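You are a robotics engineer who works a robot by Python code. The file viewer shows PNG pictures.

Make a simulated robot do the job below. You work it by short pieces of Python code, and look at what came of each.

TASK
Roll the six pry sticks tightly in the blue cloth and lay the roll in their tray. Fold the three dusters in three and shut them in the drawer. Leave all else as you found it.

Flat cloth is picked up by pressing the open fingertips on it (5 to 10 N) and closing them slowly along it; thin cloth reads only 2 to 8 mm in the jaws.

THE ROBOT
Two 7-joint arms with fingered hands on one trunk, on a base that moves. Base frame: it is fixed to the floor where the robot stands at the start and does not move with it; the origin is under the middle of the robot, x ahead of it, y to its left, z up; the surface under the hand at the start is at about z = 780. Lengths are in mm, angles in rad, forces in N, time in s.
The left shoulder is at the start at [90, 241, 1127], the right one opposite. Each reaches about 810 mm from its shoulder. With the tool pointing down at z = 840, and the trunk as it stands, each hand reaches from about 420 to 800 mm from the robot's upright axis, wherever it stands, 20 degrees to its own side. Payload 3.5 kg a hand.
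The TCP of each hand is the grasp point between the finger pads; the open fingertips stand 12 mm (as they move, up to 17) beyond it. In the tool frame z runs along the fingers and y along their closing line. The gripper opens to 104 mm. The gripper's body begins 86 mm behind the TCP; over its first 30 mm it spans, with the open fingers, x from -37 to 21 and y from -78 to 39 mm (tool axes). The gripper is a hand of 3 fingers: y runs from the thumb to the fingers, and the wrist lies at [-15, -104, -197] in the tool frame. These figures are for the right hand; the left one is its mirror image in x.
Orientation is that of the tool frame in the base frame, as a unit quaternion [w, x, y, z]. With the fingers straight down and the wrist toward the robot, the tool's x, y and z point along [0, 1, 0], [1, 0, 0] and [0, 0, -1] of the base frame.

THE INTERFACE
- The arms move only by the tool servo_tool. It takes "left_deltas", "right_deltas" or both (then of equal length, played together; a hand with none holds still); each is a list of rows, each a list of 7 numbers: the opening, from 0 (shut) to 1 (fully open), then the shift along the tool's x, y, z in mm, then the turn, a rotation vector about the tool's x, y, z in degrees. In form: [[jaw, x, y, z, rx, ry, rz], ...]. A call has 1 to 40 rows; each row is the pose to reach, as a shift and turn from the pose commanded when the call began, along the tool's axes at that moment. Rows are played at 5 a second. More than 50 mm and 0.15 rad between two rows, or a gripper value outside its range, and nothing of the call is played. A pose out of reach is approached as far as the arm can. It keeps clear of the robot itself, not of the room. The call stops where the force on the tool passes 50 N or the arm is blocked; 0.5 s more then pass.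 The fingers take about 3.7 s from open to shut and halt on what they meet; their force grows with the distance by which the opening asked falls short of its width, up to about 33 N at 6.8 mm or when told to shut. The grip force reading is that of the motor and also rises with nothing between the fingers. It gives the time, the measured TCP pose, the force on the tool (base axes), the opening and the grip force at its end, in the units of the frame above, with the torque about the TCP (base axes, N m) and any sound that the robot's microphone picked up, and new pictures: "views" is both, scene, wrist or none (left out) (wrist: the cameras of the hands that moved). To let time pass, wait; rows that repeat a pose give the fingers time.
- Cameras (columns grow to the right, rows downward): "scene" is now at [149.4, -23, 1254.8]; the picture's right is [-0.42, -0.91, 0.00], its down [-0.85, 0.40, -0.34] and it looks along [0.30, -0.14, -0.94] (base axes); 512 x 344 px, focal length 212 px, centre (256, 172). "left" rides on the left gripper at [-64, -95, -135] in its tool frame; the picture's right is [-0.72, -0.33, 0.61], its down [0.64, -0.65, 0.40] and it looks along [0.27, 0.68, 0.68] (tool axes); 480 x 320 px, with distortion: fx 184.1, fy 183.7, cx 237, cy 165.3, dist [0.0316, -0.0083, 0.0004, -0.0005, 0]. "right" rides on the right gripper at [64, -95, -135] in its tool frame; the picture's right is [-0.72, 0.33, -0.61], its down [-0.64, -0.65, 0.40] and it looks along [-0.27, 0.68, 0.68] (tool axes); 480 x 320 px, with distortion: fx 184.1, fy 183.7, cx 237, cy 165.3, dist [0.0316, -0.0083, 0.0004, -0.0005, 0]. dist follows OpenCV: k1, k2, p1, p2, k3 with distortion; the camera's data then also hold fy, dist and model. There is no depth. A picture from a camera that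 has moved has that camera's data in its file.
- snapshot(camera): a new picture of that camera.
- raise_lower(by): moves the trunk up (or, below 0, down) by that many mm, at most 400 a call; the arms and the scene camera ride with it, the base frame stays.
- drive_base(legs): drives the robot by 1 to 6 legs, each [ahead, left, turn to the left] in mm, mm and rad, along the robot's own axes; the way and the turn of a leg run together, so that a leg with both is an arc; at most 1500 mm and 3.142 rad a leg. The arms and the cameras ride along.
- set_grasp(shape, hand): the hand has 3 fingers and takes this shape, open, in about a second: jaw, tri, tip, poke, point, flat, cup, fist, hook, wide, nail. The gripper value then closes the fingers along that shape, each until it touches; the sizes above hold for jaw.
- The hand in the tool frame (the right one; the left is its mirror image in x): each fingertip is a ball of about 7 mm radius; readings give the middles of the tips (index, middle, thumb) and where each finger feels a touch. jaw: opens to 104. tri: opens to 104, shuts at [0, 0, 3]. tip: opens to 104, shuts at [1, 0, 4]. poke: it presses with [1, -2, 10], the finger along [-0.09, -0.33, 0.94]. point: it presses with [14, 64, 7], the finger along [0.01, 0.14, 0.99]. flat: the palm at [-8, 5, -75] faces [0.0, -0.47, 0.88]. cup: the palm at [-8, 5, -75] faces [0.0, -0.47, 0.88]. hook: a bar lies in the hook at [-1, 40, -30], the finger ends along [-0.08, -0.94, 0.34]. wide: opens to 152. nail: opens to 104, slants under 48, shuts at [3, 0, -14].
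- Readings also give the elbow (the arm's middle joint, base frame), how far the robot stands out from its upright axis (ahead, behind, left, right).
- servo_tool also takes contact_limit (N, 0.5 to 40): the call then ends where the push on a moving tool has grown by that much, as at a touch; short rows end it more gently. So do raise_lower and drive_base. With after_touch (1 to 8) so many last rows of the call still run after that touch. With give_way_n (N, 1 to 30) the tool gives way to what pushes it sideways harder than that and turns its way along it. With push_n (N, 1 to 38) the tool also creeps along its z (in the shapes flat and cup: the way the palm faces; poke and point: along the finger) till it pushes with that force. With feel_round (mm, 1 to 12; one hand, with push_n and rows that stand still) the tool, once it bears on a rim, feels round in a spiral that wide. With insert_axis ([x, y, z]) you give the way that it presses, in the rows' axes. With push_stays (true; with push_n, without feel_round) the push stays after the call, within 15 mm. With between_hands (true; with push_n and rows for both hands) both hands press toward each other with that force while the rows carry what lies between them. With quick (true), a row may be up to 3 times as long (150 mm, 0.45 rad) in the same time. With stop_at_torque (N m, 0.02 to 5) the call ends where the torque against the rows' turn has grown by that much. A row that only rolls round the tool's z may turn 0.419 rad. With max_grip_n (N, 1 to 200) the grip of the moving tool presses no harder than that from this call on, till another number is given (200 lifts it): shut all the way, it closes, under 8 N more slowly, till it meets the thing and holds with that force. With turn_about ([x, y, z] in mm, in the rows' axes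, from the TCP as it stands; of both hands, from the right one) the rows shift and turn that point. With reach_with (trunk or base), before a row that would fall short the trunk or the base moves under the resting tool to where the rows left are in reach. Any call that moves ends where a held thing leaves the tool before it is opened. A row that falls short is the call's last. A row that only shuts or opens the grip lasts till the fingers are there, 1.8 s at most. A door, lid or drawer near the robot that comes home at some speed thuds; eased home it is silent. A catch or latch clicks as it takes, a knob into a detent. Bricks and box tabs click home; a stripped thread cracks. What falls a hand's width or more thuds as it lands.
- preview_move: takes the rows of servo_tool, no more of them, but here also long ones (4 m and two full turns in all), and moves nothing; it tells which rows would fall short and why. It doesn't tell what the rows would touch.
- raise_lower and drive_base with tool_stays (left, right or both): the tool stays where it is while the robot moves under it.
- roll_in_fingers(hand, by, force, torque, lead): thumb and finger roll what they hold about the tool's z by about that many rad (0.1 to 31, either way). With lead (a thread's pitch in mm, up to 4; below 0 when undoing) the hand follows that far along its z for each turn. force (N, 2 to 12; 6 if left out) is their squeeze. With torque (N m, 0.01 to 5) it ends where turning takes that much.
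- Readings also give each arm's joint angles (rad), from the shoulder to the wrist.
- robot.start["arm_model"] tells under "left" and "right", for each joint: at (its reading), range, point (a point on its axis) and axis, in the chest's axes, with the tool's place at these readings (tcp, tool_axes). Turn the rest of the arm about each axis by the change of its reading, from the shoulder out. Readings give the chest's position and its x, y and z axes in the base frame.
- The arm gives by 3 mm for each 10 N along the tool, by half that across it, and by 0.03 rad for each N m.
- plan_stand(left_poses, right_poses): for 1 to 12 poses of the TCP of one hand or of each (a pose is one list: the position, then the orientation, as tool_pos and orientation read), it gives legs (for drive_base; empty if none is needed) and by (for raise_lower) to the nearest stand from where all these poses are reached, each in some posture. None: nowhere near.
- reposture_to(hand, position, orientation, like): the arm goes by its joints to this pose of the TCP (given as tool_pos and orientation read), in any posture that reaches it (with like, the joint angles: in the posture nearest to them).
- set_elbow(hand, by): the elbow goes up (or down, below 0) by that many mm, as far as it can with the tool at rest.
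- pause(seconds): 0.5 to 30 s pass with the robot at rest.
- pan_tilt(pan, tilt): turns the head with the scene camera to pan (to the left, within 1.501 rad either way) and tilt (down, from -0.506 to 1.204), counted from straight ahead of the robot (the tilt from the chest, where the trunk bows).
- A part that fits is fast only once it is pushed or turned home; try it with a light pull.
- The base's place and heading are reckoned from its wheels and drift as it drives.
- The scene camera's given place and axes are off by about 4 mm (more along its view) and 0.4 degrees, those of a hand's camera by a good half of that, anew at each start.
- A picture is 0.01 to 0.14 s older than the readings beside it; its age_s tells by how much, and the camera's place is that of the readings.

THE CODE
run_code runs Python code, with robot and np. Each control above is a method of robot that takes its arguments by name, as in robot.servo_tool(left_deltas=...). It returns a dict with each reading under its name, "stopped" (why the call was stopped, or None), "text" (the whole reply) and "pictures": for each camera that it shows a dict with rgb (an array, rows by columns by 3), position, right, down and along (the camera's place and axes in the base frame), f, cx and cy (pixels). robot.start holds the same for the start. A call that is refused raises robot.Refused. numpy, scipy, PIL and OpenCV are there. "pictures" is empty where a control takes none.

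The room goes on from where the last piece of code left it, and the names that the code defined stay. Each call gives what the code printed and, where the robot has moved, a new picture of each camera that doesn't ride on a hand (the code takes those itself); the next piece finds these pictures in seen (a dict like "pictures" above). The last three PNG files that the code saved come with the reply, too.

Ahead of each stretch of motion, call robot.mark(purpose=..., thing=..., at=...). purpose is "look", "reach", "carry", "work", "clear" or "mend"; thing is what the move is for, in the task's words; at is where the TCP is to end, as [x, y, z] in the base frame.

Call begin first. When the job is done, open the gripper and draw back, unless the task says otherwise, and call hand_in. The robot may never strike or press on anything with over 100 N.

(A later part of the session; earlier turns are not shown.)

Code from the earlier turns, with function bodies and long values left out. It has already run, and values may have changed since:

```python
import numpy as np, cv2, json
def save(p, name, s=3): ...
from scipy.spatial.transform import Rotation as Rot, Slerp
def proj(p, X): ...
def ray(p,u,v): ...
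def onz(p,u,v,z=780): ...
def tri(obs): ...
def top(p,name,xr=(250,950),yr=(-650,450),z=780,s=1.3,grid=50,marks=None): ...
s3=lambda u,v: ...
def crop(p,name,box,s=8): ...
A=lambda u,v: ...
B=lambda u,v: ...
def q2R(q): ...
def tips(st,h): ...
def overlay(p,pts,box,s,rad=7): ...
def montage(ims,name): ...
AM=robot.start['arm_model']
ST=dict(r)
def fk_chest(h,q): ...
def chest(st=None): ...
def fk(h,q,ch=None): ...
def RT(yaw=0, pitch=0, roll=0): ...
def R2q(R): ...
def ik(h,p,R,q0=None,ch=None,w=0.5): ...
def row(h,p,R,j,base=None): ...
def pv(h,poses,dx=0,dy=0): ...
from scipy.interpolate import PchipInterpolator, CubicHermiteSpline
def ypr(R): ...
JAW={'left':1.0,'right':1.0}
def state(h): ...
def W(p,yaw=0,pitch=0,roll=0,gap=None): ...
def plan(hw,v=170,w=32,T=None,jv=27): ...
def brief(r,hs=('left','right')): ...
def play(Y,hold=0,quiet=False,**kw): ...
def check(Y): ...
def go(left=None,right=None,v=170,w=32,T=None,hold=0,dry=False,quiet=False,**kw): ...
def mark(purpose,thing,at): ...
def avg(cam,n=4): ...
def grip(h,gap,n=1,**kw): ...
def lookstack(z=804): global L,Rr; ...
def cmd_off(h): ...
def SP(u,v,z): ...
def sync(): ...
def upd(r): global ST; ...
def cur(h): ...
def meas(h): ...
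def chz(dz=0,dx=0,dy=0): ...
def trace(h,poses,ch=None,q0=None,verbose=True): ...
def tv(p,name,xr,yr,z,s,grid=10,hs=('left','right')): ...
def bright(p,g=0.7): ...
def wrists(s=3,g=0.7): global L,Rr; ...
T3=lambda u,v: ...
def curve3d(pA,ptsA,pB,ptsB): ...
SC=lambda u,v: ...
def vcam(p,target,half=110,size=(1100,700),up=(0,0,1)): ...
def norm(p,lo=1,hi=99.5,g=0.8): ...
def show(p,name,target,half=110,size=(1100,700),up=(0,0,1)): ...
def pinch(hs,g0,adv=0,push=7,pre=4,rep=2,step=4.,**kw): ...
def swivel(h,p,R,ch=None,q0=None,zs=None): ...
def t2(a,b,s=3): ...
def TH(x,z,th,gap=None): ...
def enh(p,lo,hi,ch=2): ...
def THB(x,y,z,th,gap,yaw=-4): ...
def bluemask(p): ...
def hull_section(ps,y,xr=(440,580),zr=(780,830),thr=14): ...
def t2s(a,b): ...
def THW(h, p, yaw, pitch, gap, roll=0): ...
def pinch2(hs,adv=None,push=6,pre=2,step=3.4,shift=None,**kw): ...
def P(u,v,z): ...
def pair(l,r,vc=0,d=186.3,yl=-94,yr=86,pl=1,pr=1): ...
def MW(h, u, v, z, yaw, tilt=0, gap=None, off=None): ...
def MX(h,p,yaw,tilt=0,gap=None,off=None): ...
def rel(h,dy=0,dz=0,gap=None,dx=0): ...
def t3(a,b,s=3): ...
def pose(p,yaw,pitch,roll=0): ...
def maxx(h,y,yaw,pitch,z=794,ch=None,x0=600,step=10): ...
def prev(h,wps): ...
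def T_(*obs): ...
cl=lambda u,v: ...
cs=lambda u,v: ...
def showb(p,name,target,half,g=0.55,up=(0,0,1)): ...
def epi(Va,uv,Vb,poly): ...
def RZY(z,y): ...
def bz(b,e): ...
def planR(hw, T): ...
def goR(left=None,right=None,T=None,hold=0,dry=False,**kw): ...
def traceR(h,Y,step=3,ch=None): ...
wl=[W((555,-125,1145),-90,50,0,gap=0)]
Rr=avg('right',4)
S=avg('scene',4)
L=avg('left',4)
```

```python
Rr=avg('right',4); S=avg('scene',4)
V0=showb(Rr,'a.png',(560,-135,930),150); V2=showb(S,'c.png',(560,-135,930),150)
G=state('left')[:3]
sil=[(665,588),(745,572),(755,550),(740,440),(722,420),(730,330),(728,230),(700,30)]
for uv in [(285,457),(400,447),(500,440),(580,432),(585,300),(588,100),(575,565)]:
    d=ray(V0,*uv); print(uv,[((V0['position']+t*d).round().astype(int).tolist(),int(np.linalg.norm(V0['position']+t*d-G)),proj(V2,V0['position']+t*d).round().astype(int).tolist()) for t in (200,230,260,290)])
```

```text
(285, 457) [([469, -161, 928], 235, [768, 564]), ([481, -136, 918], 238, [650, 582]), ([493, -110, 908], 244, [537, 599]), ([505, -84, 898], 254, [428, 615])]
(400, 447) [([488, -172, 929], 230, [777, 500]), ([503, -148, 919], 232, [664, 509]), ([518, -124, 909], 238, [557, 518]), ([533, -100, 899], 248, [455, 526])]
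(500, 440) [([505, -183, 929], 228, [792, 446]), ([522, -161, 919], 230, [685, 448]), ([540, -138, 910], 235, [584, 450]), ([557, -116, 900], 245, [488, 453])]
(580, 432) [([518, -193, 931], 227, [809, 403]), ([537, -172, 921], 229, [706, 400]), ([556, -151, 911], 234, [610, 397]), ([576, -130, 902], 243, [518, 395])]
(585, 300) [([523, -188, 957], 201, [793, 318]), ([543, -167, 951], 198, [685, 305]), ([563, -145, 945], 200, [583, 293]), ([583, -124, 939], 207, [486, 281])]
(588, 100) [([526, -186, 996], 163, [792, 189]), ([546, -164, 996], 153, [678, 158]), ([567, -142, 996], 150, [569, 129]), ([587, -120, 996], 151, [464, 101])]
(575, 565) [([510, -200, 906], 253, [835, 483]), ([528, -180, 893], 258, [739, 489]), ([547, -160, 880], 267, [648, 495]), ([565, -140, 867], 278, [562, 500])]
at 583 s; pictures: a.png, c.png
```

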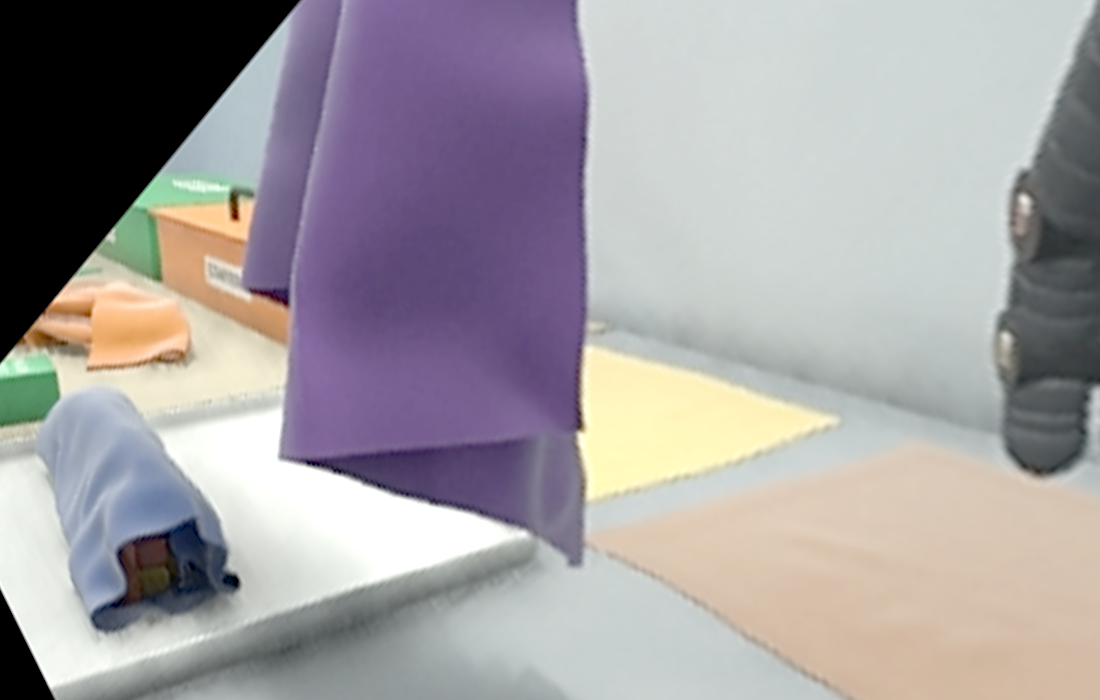

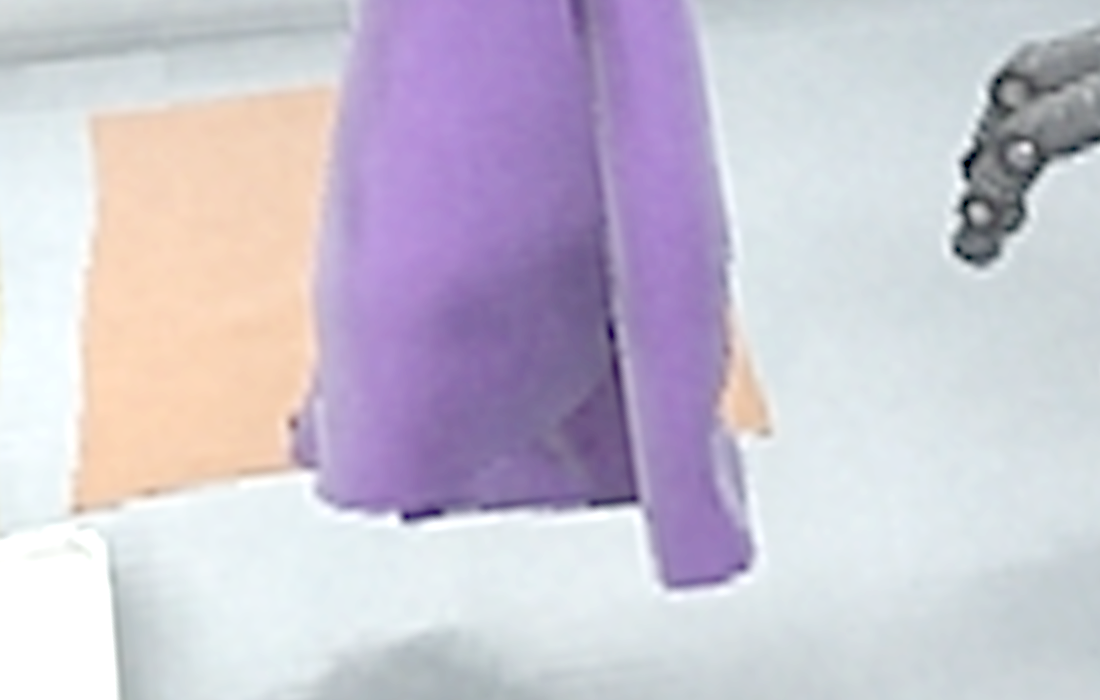

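```python
o=(52,0,52); R=RT(*o); CP=np.array([517,-168,946.])
wr=[W((592,-255,950),46,14,28,gap=38),W((592,-186,962),*o,gap=36)]
trace('right',wr+[W(CP,*o)]); print('cam',(np.array([592,-186,962])+R@[64,-95,-135]).round())
VRa=V0
mark('reach','purple duster',CP)
go(right=wr,v=140,w=36)
Rr=avg('right',4); S=avg('scene',4)
V0=showb(Rr,'a.png',(540,-168,940),90); V2=showb(S,'c.png',(545,-165,940),120)
for V in (V0,V2): print(proj(V,np.array(tips(ST,'right'))).round().tolist())
for t in (215,230,245,260):
    print(t,[ (lambda X:(X.round().astype(int).tolist(),proj(V0,X).round().astype(int).tolist()))(VRa['position']+t*ray(VRa,*uv)) for uv in [(580,432),(585,300),(588,100)]])
```

```text
r [ 592 -255  950   46   14   28] err 0.0 margin 0.54 j6 elb [ 301. -426. 1009.] q4 1.16 q6 -1.47
   r [ 592 -186  962   52    0   52] err 0.7 margin 0.17 j4 elb [ 385. -308. 1097.] q4 0.20 q6 -1.83
   r [ 517 -168  946   52    0   52] err 0.0 margin 0.32 j6 elb [ 315. -386.  982.] q4 1.22 q6 -1.69
cam [ 586. -302. 1096.]
t 585.6 stopped: None
  right [589.4, -186.5, 962.4] [52.3 -0.1 51.9] F [0.3, -1.1, 0.8] gap 35.7 grip 0.1 elb [382.0, -317.0, 1087.0]
  + right joints allow a turn about the tool's z of [1.745, 0.0]
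[[961.0, 299.0], [987.0, 405.0], [685.0, 506.0]]
[[446.0, 127.0], [462.0, 152.0], [675.0, 168.0]]
215 [([527, -183, 926], [450, 451]), ([533, -178, 954], [486, 324]), ([536, -175, 996], [503, 88])]
230 [([537, -172, 921], [526, 436]), ([543, -167, 951], [570, 304]), ([546, -164, 996], [603, 55])]
245 [([547, -162, 916], [596, 423]), ([553, -156, 948], [649, 285]), ([556, -153, 996], [698, 24])]
260 [([556, -151, 911], [661, 411]), ([563, -145, 945], [722, 268]), ([567, -142, 996], [789, -6])]
at 586 s; pictures: scene, a.png, c.png
```

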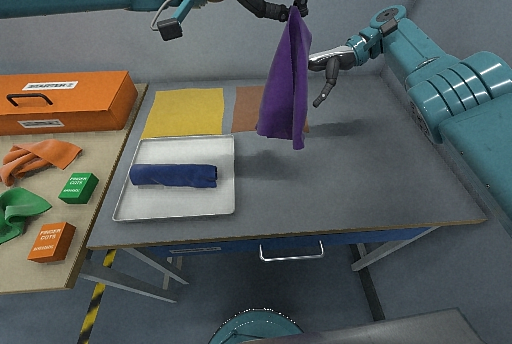

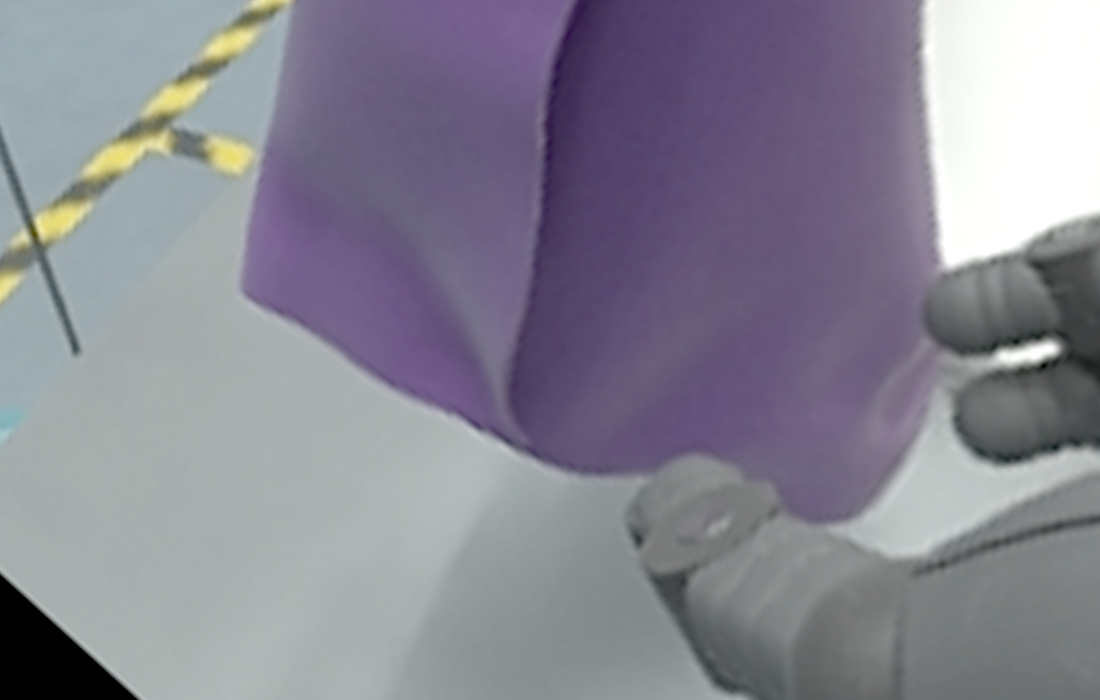

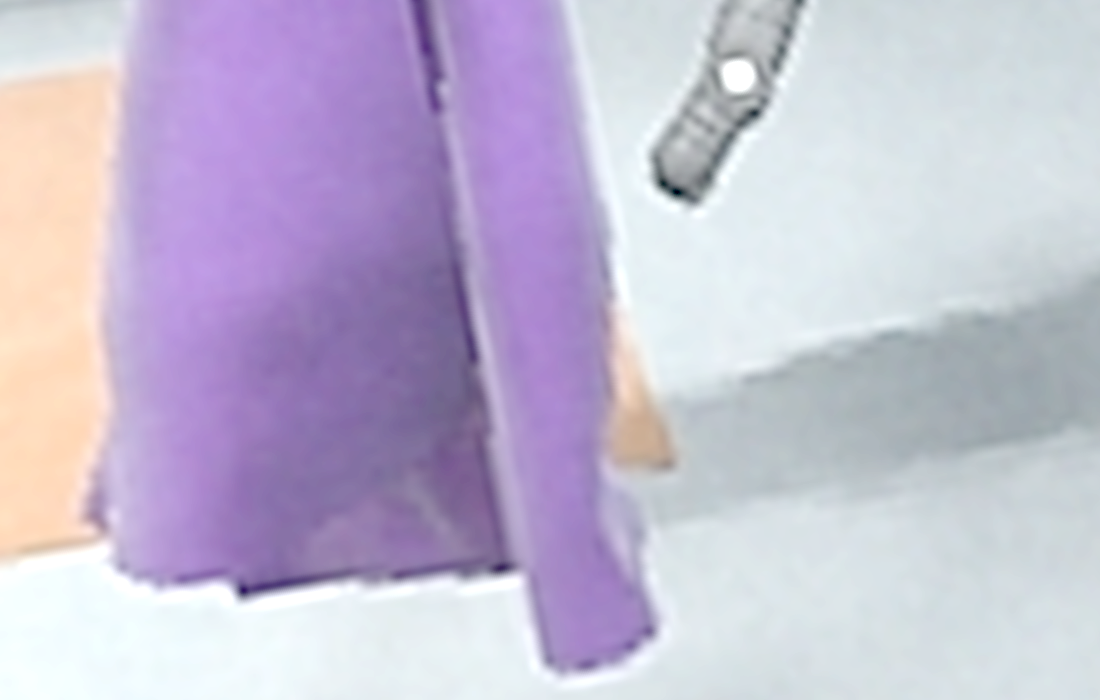

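```python
mark('reach','purple duster',(516,-170,945))
wr=[W((556,-175,954),54,0,52,gap=36),W((517,-171,946),56,0,52,gap=30),W((516,-170,945),56,0,52,gap=0)]
go(right=wr,T=[0.5,0.7,1.3],hold=3)
Rr=avg('right',4); S=avg('scene',4)
V0=showb(Rr,'a.png',(520,-168,940),90); V2=showb(S,'c.png',(545,-165,940),120)
```

```text
t 590.5 stopped: None
  right [515.9, -170.1, 945.9] [55.9  0.1 52.4] F [0.8, -1.4, 0.2] gap 1.2 grip 33.0 elb [323.0, -389.0, 999.0]
  + left_mean force [0.13, 0.9, -1.2]
  + right_mean force [0.76, -1.52, 0.44]
  + right joints allow a turn about the tool's z of [2.443, -0.698]
at 591 s; pictures: scene, a.png, c.png
```

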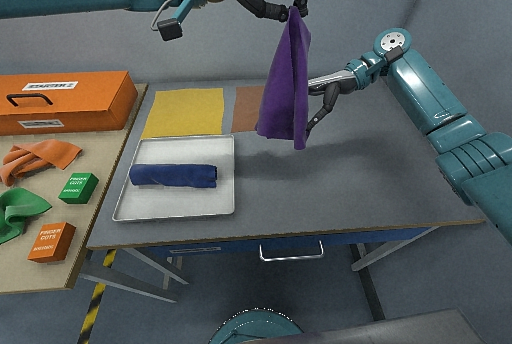

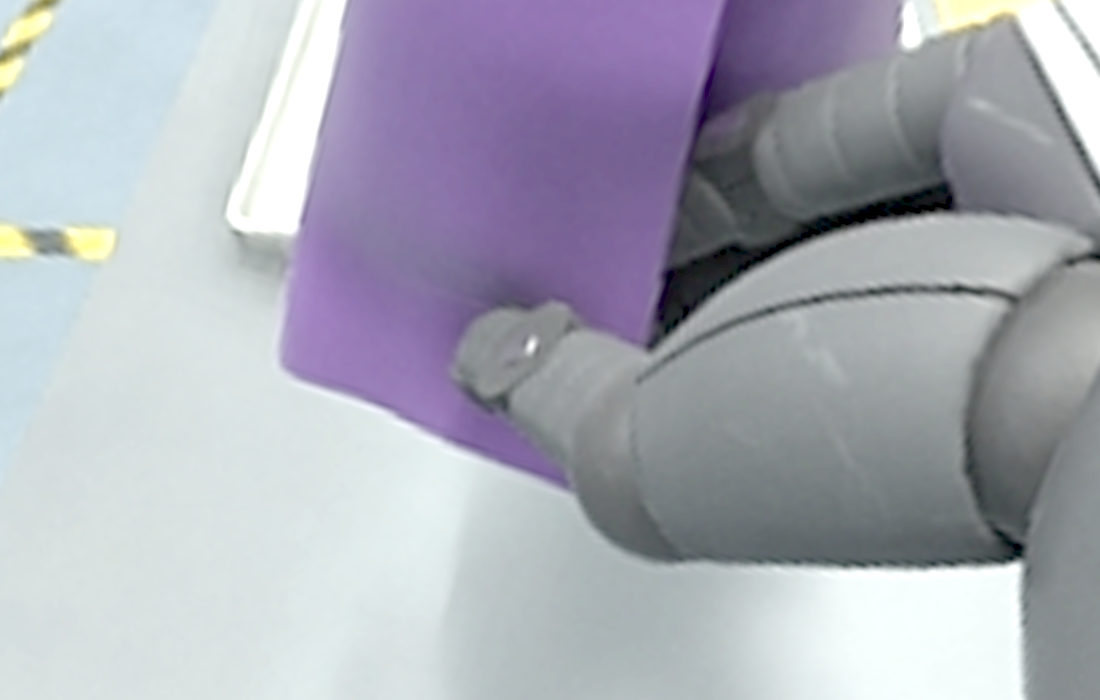

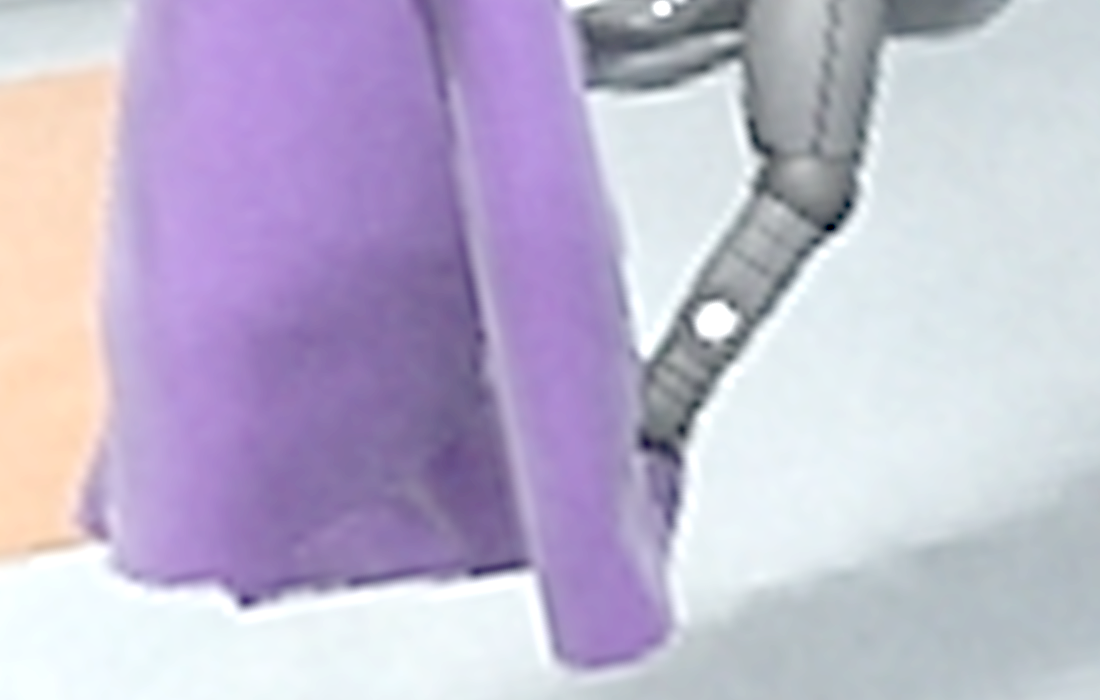

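```python
wl=[W((560,-80,1125),-62,44,0,gap=0),W((565,-45,1085),-34,36,0),W((566,-42,1062),-14,32,0)]
wr=[W((520,-222,990),42,10,36,gap=0),W((540,-245,1045),24,22,14),W((551,-244,1062),6,32,0)]
trace('left',wl); trace('right',wr); Y=go(left=wl,right=wr,dry=True,w=36)
print(np.linalg.norm(Y['left'][:,:3]-Y['right'][:,:3],axis=1).round())
```

```text
l [ 560  -80 1125  -62   44    0] err 0.0 margin 0.72 j3 elb [ 349.  363. 1224.] q4 1.78 q6 -0.12
   l [ 565  -45 1085  -34   36    0] err 0.0 margin 0.50 j4 elb [ 349.  347. 1243.] q4 2.01 q6 -0.83
   l [ 566  -42 1062  -14   32    0] err 0.0 margin 0.54 j4 elb [ 361.  287. 1254.] q4 1.97 q6 -1.25
   r [ 520 -222  990   42   10   36] err 0.0 margin 0.58 j6 elb [ 262. -458. 1002.] q4 1.58 q6 -1.42
   r [ 540 -245 1045   24   22   14] err 0.0 margin 0.47 j4 elb [ 224. -487. 1010.] q4 2.05 q6 -1.19
   r [ 551 -244 1062    6   32    0] err 0.0 margin 0.16 j4 elb [ 251. -458.  988.] q4 2.35 q6 -1.47
14 rows every row is in reach
left fingertips at the last pose, as now bent (base frame): [[575.0, -50.0, 1064.0], [570.0, -33.0, 1062.0], [564.0, -45.0, 1060.0]]
right fingertips at the last pose, as now bent (base frame): [[558.0, -237.0, 1062.0], [558.0, -256.0, 1063.0], [547.0, -244.0, 1058.0]]
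[205. 201. 199. 200. 200. 200. 201. 204. 206. 205. 204. 203. 203. 203.]
at 592 s; pictures: scene
```

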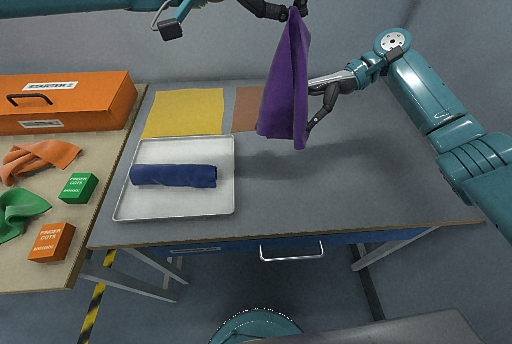

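```python
wl=[W((570,-80,1125),-62,44,0,gap=0),W((595,-45,1085),-34,36,0),W((608,-42,1062),-14,32,0)]
wr=[W((530,-222,990),42,10,36,gap=0),W((570,-245,1045),24,22,14),W((593,-244,1062),6,32,0)]
mark('work','purple duster',(593,-244,1062))
go(left=wl,right=wr,w=36,hold=2)
wrists(); S=avg('scene',4); V2=showb(S,'c.png',(600,-140,940),260,g=0.8)
```

```text
t 595.1 stopped: None
  left [607.3, -42.0, 1061.8] [-13.9  32.   -0.2] F [-0.7, -0.3, 0.4] gap 0.9 grip 32.8 elb [373.0, 290.0, 1222.0]
  right [592.4, -243.1, 1062.4] [ 5.9 32.2 -0.2] F [0.8, 0.3, 0.4] gap 0.9 grip 32.9 elb [262.9, -466.0, 1020.0]
  + left_mean force [-0.57, -0.47, 0.34]
  + right_mean force [0.49, 0.37, 0.24]
  + left joints allow a turn about the tool's z of [0.873, -2.094]
  + right joints allow a turn about the tool's z of [0.873, -3.84]
at 596 s; pictures: scene, a.png, b.png, c.png
```

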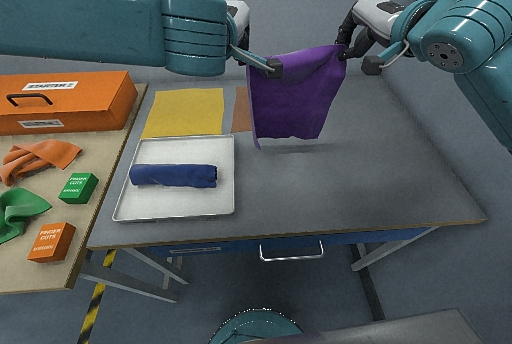

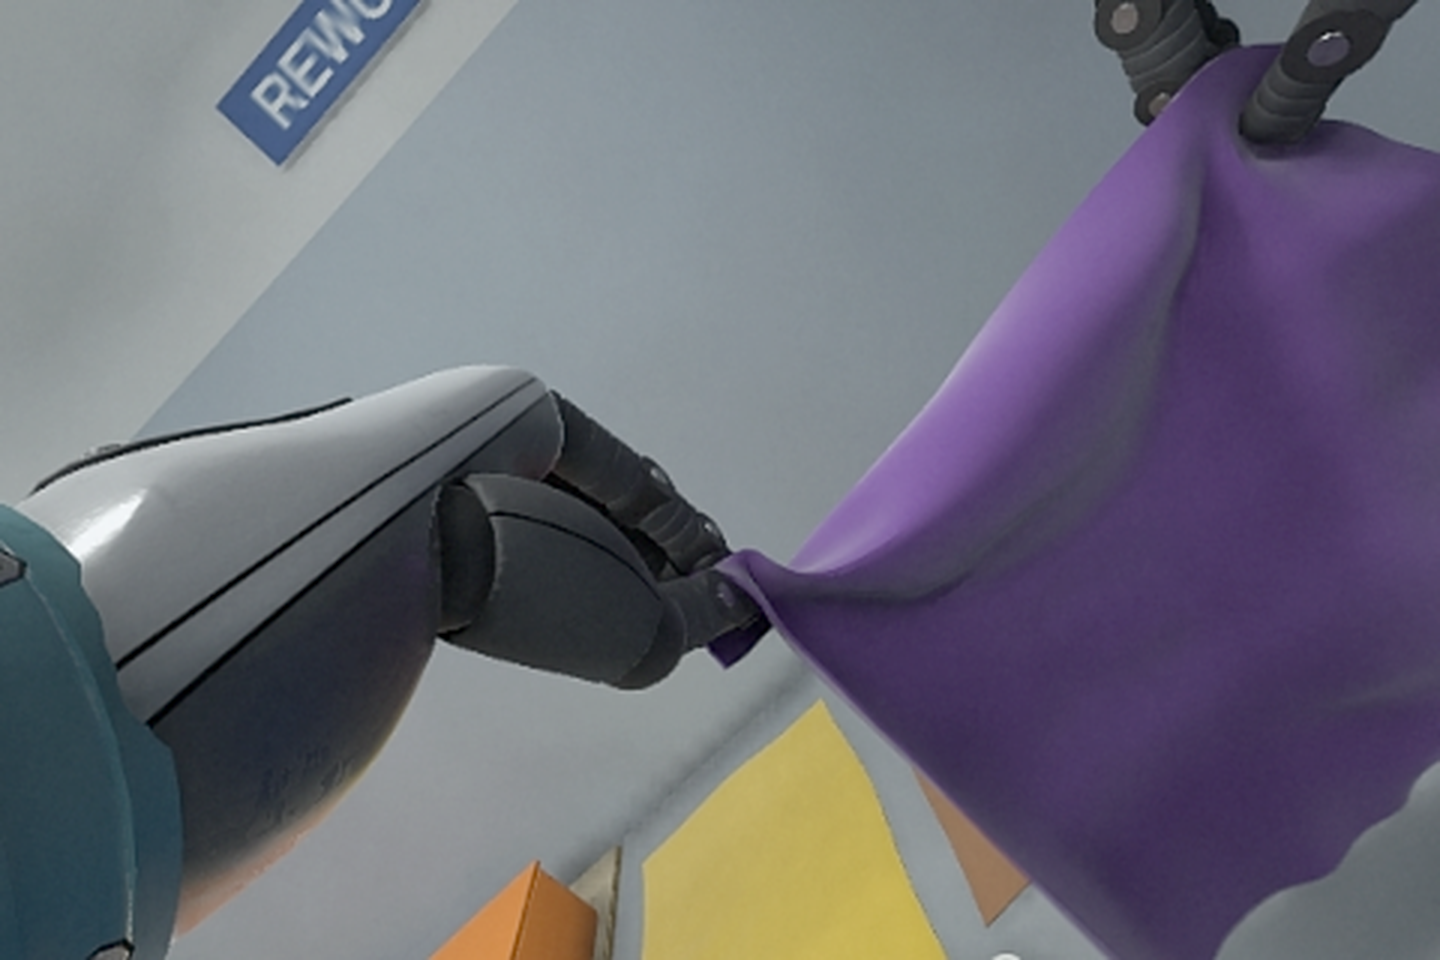

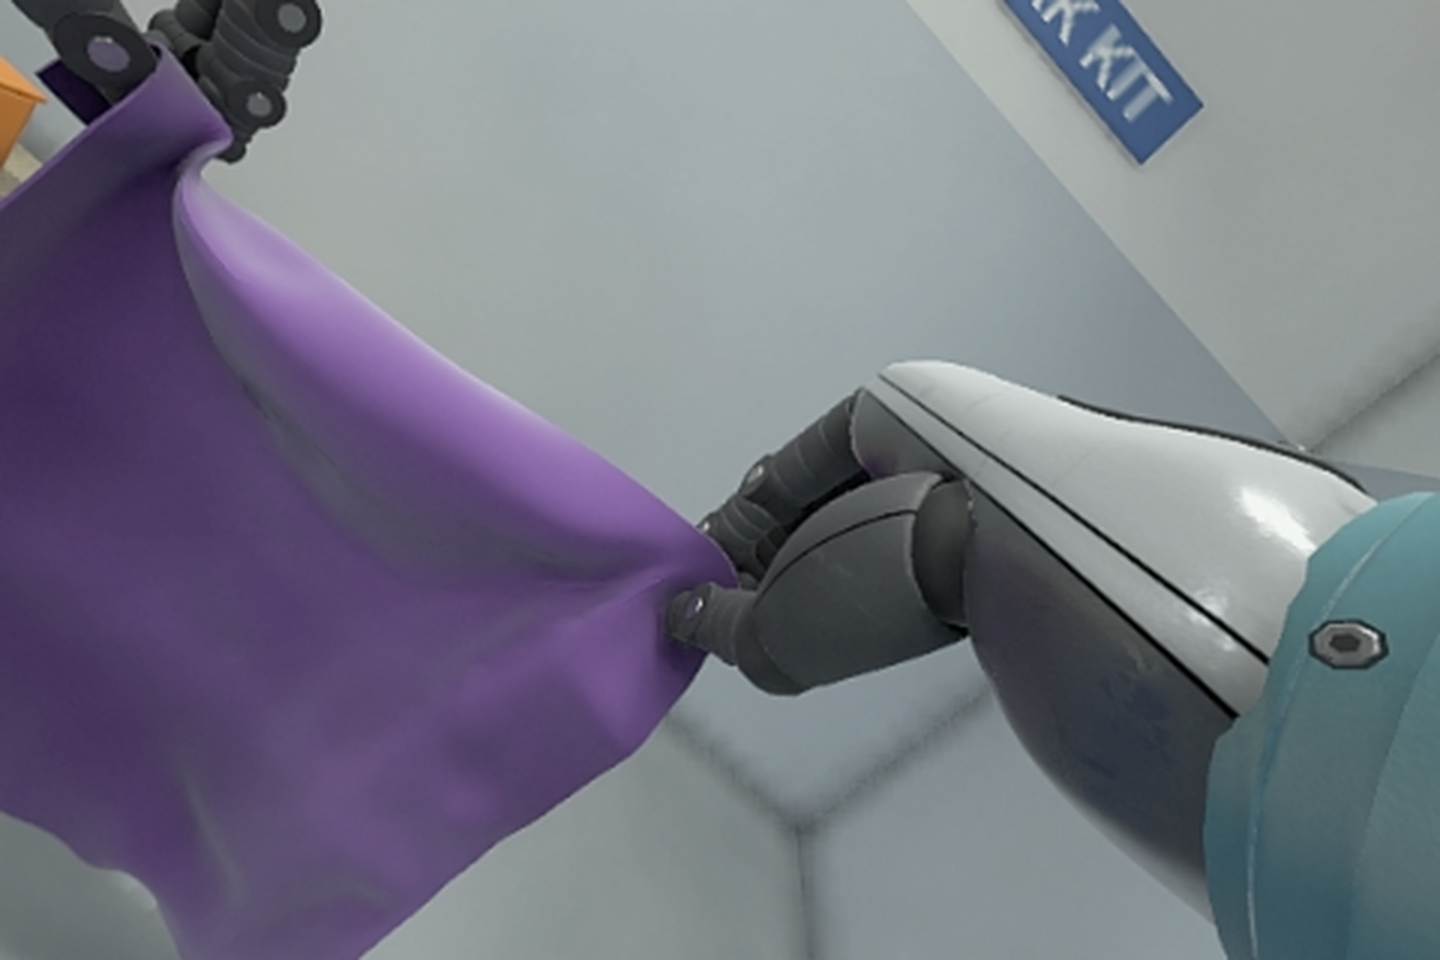

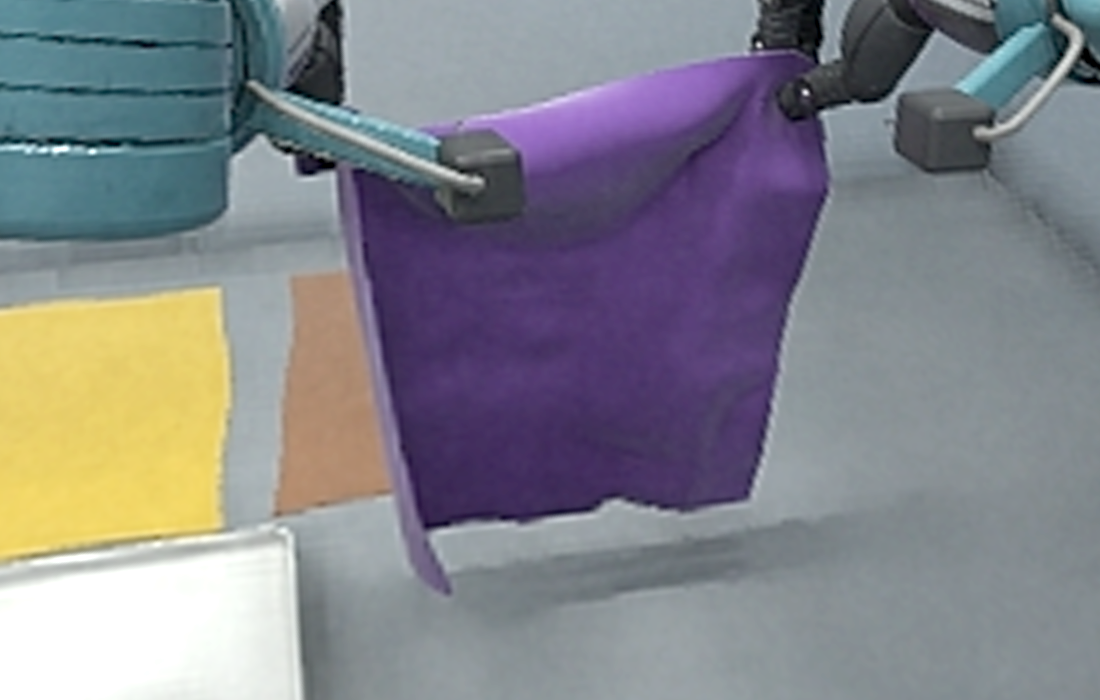

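```python
wl=[W((606,-36,1060),-62,42,0,gap=0)]
wr=[W((593,-245,1062),6,32,0,gap=0)]
trace('left',wl)
go(left=wl,right=wr,w=36,hold=3)
wrists(); S=avg('scene',4); V2=showb(S,'c.png',(600,-140,940),260,g=0.8)
```

```text
l [ 606  -36 1060  -62   42    0] err 0.0 margin 0.66 j3 elb [ 355.  376. 1186.] q4 1.64 q6 0.06
t 599.7 stopped: None
  left [605.7, -35.7, 1060.2] [-61.9  41.8  -0.2] F [-0.6, 0.3, -0.4] gap 0.9 grip 32.7 elb [354.0, 375.0, 1189.0]
  right [593.0, -244.9, 1061.8] [ 6.5 32.2 -0.2] F [1.0, 0.8, 0.2] gap 0.9 grip 32.9 elb [261.0, -468.0, 1020.0]
  + left_mean force [-0.43, 0.22, -0.55]
  + right_mean force [0.92, 1.03, 0.24]
  + left joints allow a turn about the tool's z of [1.745, -3.316]
  + right joints allow a turn about the tool's z of [0.873, -3.665]
at 600 s; pictures: scene, a.png, b.png, c.png
```

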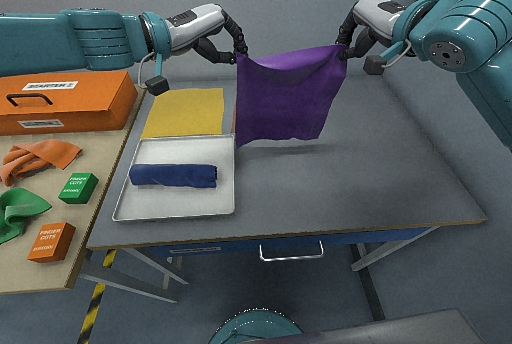

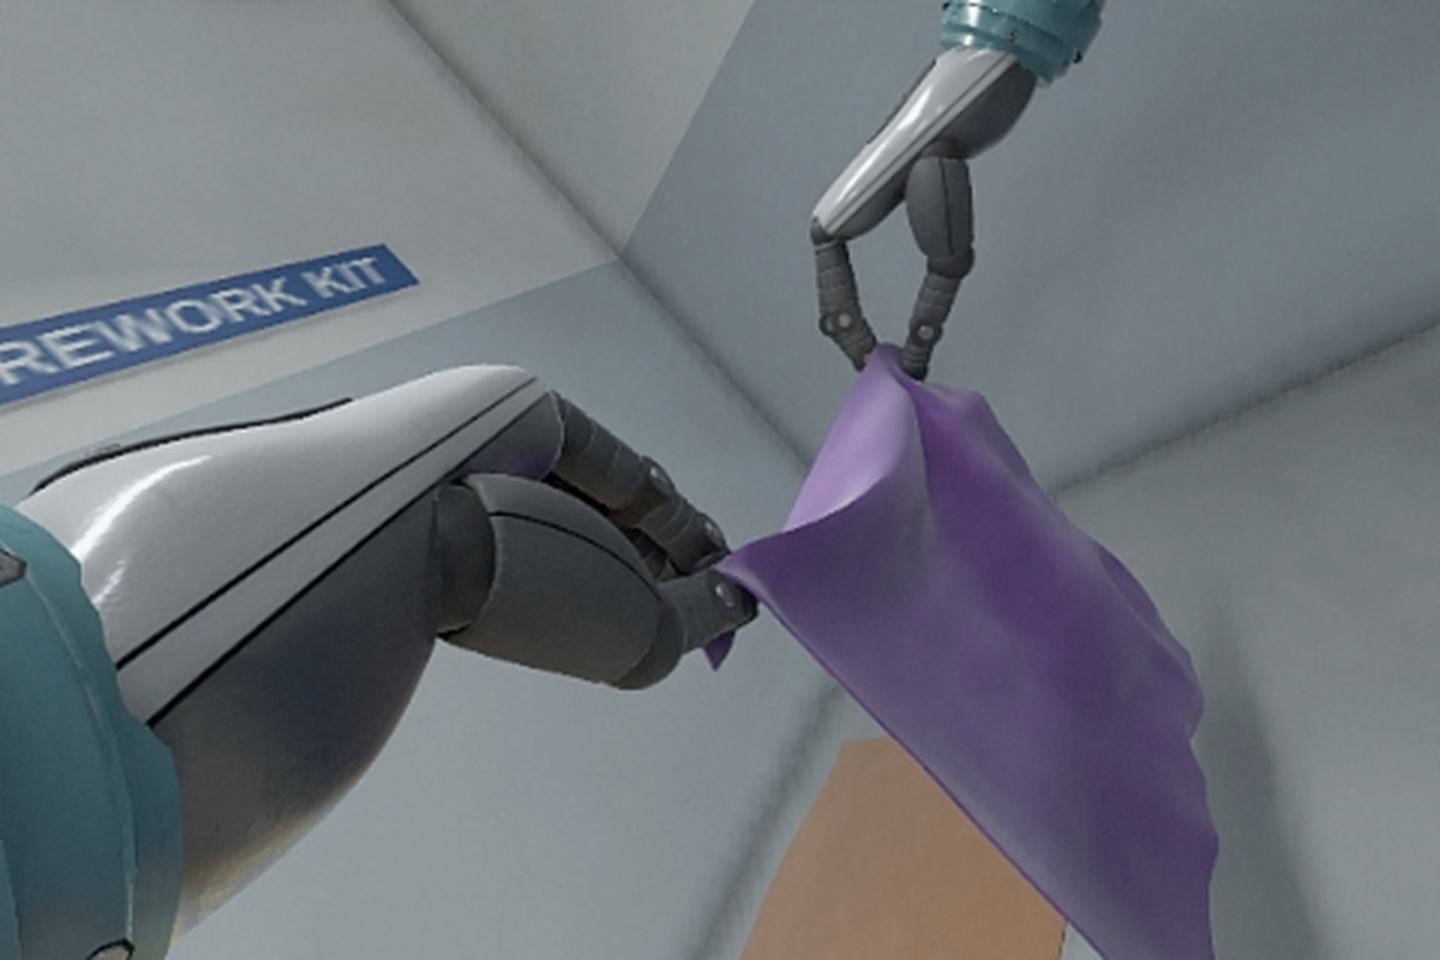

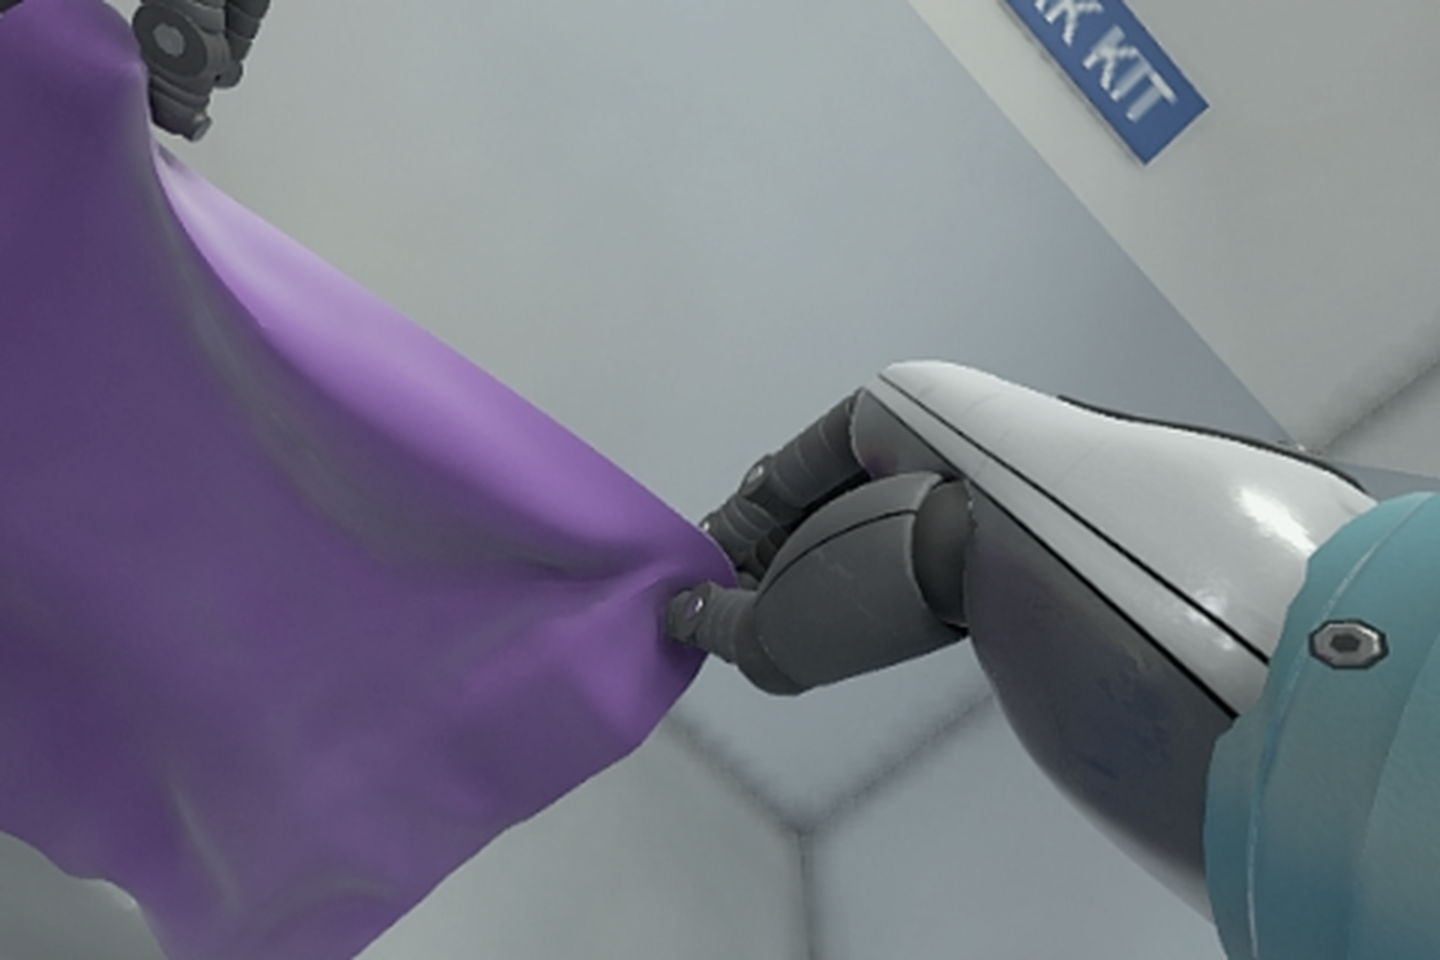

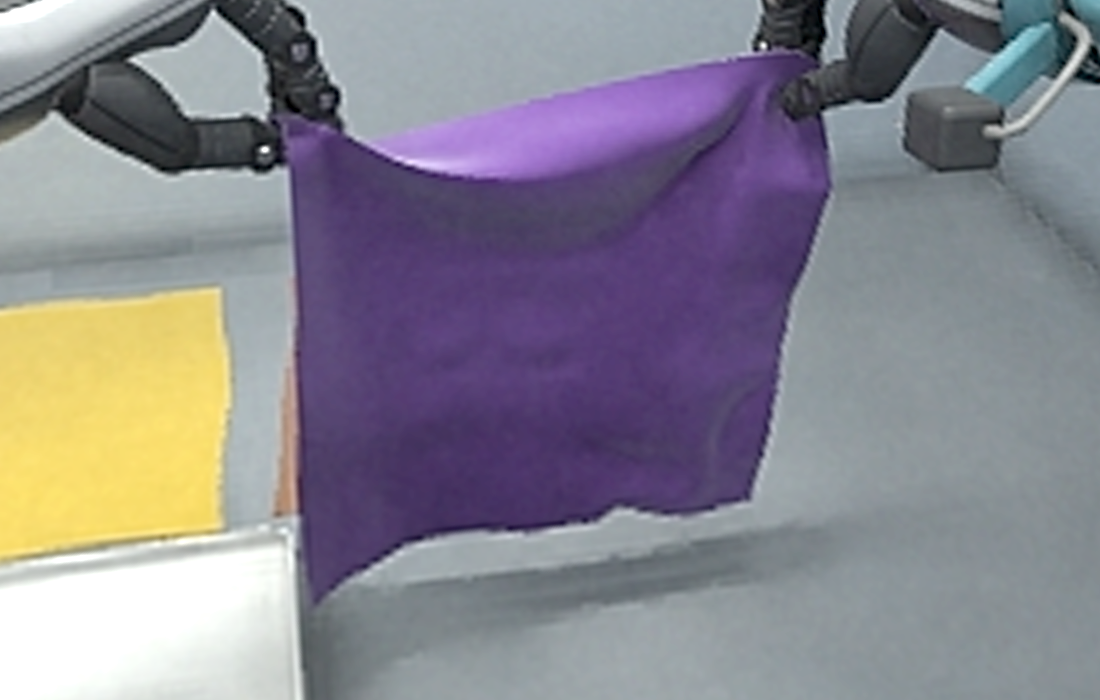

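```python
for uv in [(750,497),(530,530),(400,545),(318,603)]:
    d=ray(V2,*uv); print(uv,[(V2['position']+d*(x-V2['position'][0])/d[0]).round().tolist() for x in (560,600)])
mark('carry','purple duster',(430,-245,1062))
r=upd(robot.drive_base(legs=[[-165,0,0]])); print(r['text'])
S=avg('scene',4); save(S,'a.png',3)
```

```text
(750, 497) [[560.0, -234.0, 855.0], [600.0, -257.0, 812.0]]
(530, 530) [[560.0, -118.0, 866.0], [600.0, -129.0, 824.0]]
(400, 545) [[560.0, -55.0, 874.0], [600.0, -60.0, 833.0]]
(318, 603) [[560.0, -14.0, 848.0], [600.0, -15.0, 804.0]]
time: 601.4
left_tool_pos: [447.5, -36.5, 1060.6]
left_orientation: [0.347, 0.906, 0.226, 0.085]
left_contact_force: [-0.2, 0.4, -0.6]
left_torque: [-0.19, -0.13, -0.03]
left_finger_gap: 0.9
left_grip_force: 33.6
left_shape: jaw
left_fingertips: [[-5.6, 9.8, 4.0], [10.0, 0.3, -0.1], [-5.2, -0.3, 0.2]]
left_joint angles: [2.046, 0.552, -1.916, 1.637, 0.461, 0.061, 1.325]
left_elbow: [197.0, 375.0, 1189.0]
right_tool_pos: [434.8, -245.7, 1062.2]
right_orientation: [0.186, 0.64, 0.716, 0.206]
right_contact_force: [1.4, 0.5, 0.3]
right_torque: [0.02, 0.17, 0.07]
right_finger_gap: 0.9
right_grip_force: 33.3
right_shape: jaw
right_fingertips: [[5.7, 7.4, 5.1], [-10.8, 6.8, 3.6], [0.4, -5.4, 1.8]]
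right_joint angles: [1.098, 0.904, -0.552, 2.187, 0.583, -1.306, 0.763]
right_elbow: [103.0, -469.0, 1020.0]
trunk travel left (down, up): [-223.0, 531.0]
robot x, y, heading: [-162.0, -3.7, 0.008]
stands out: [630.0, 240.0, 450.0, 540.0]
chest position: [-87.0, -0.7, 1128.7]
chest axes: [[0.9803, -0.0002, -0.1975], [0.0002, 1.0, 0.0], [0.1975, 0.0, 0.9803]]
head pan, tilt: [-0.148, 0.949]
at 601 s; pictures: scene, a.png
```

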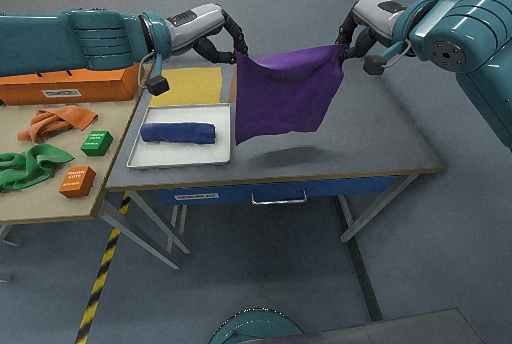

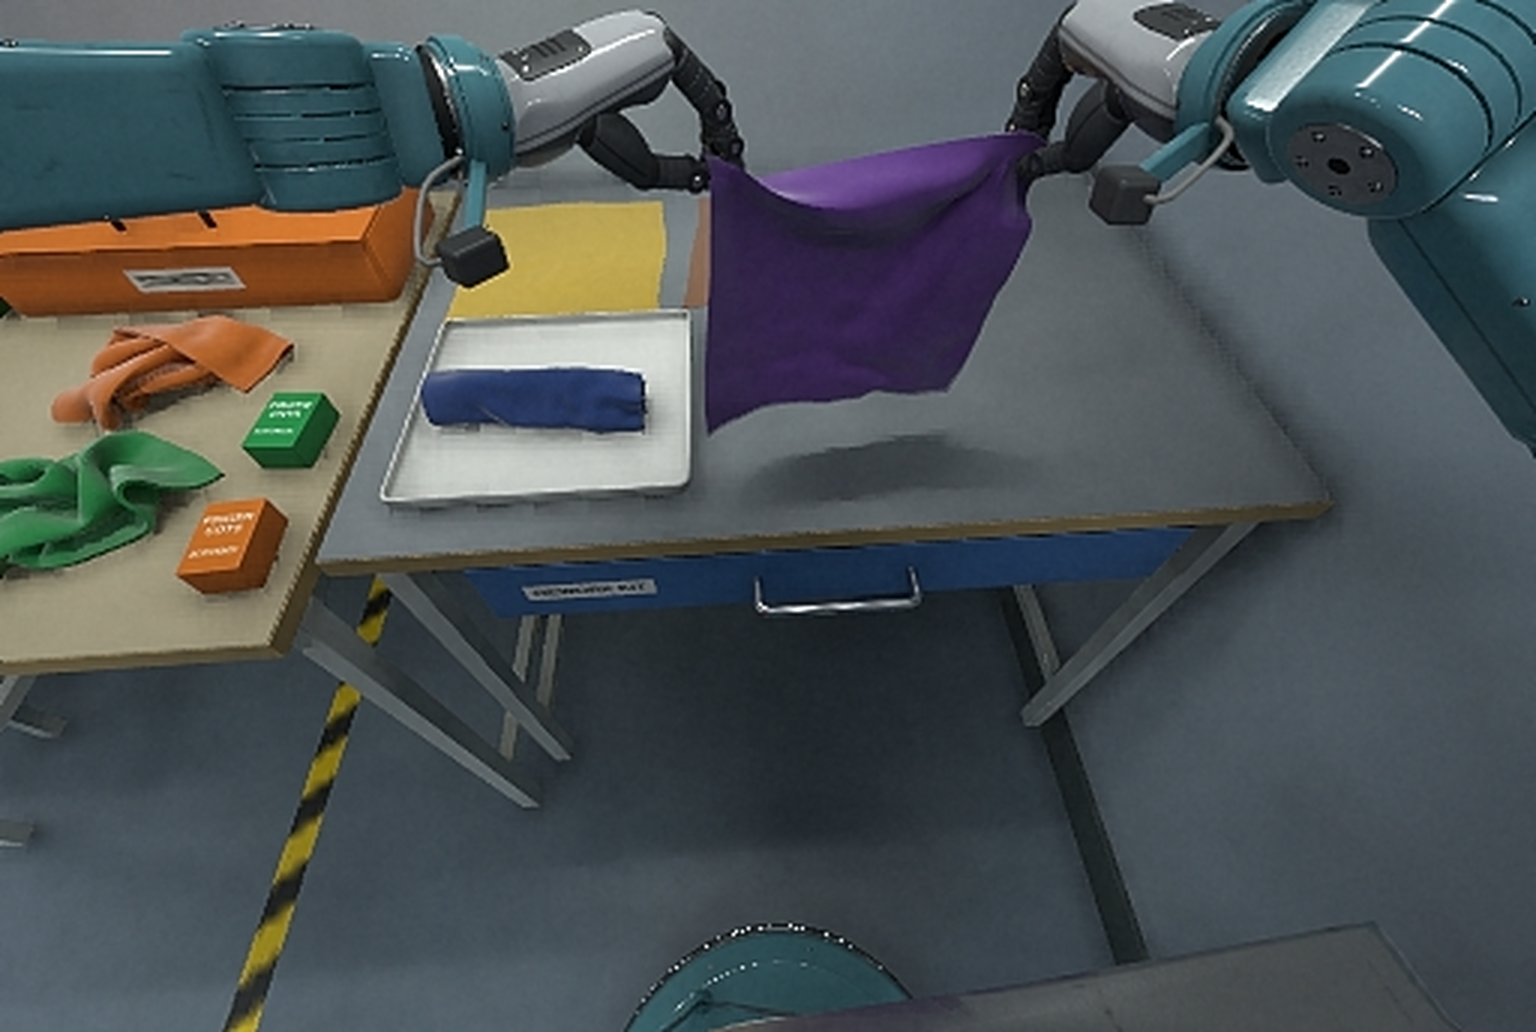

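```python
bu=np.array([np.cos(np.radians(-4.3)),np.sin(np.radians(-4.3)),0]); bv=np.array([-bu[1],bu[0],0])
def pair(x,z,yc=-160,half=105,u=bu,v=bv):
    c=np.array([x,yc+(x-480)*u[1]/u[0],z]); return c+half*v,c-half*v
prof=[(372,1038,30,14),(392,1010,30,14),(450,955,30,14),(530,878,28,14),(585,825,26,14),(600,802,25,14)]
wl=[];wr=[]
for x,z,pl_,pr_ in prof:
    a,b=pair(x,z); wl.append(W(a,-62,pl_,0,gap=0)); wr.append(W(b,4,pr_,0,gap=0))
trace('left',wl); trace('right',wr); Y=go(left=wl,right=wr,dry=True,v=130)
```

```text
l [ 380  -47 1038  -62   30    0] err 0.0 margin 0.44 j3 elb [ 181.  360. 1251.] q4 1.88 q6 -0.10
   l [ 400  -49 1010  -62   30    0] err 0.0 margin 0.46 j3 elb [ 195.  354. 1225.] q4 1.79 q6 -0.07
   l [458 -53 955 -62  30   0] err 0.0 margin 0.45 j3 elb [ 219.  322. 1180.] q4 1.48 q6 0.08
   l [538 -59 878 -62  28   0] err 0.0 margin 0.31 j3 elb [ 235.  232. 1109.] q4 0.75 q6 0.45
   l [593 -63 825 -62  26   0] err 38.9 margin 0.16 j4 elb [ 216.  170. 1041.] q4 0.20 q6 0.64
   l [608 -64 802 -62  25   0] err 57.7 margin 0.16 j4 elb [ 213.  170. 1034.] q4 0.20 q6 0.60
   r [ 364 -257 1038    4   14    0] err 0.0 margin 0.24 j4 elb [ 101. -479. 1042.] q4 2.27 q6 -1.64
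   r [ 384 -258 1010    4   14    0] err 0.0 margin 0.30 j4 elb [  97. -477. 1029.] q4 2.22 q6 -1.55
   r [ 442 -262  955    4   14    0] err 0.0 margin 0.53 j4 elb [ 106. -459. 1006.] q4 1.99 q6 -1.35
   r [ 522 -268  878    4   14    0] err 0.0 margin 0.94 j6 elb [ 132. -420.  983.] q4 1.56 q6 -1.06
   r [ 577 -273  825    4   14    0] err 0.0 margin 0.93 j2 elb [ 161. -377.  979.] q4 1.15 q6 -0.83
   r [ 592 -274  802    4   14    0] err 0.0 margin 0.87 j2 elb [ 171. -358.  979.] q4 0.98 q6 -0.74
17 rows left hand would fall short: row 14, 15, 16, 17 (row 14: the arm is stretched; short by 17.0 mm and 0.0 rad; the last pose is in reach with the trunk moved by -200.0 mm; with reach_with the robot looks for a place from which the rows are in reach)
left fingertips at the last pose, as now bent (base frame): [[609.0, -76.0, 803.0], [617.0, -59.0, 802.0], [604.0, -66.0, 802.0]]
right fingertips at the last pose, as now bent (base frame): [[600.0, -267.0, 800.0], [601.0, -284.0, 800.0], [588.0, -274.0, 799.0]]
at 605 s; pictures: scene
```

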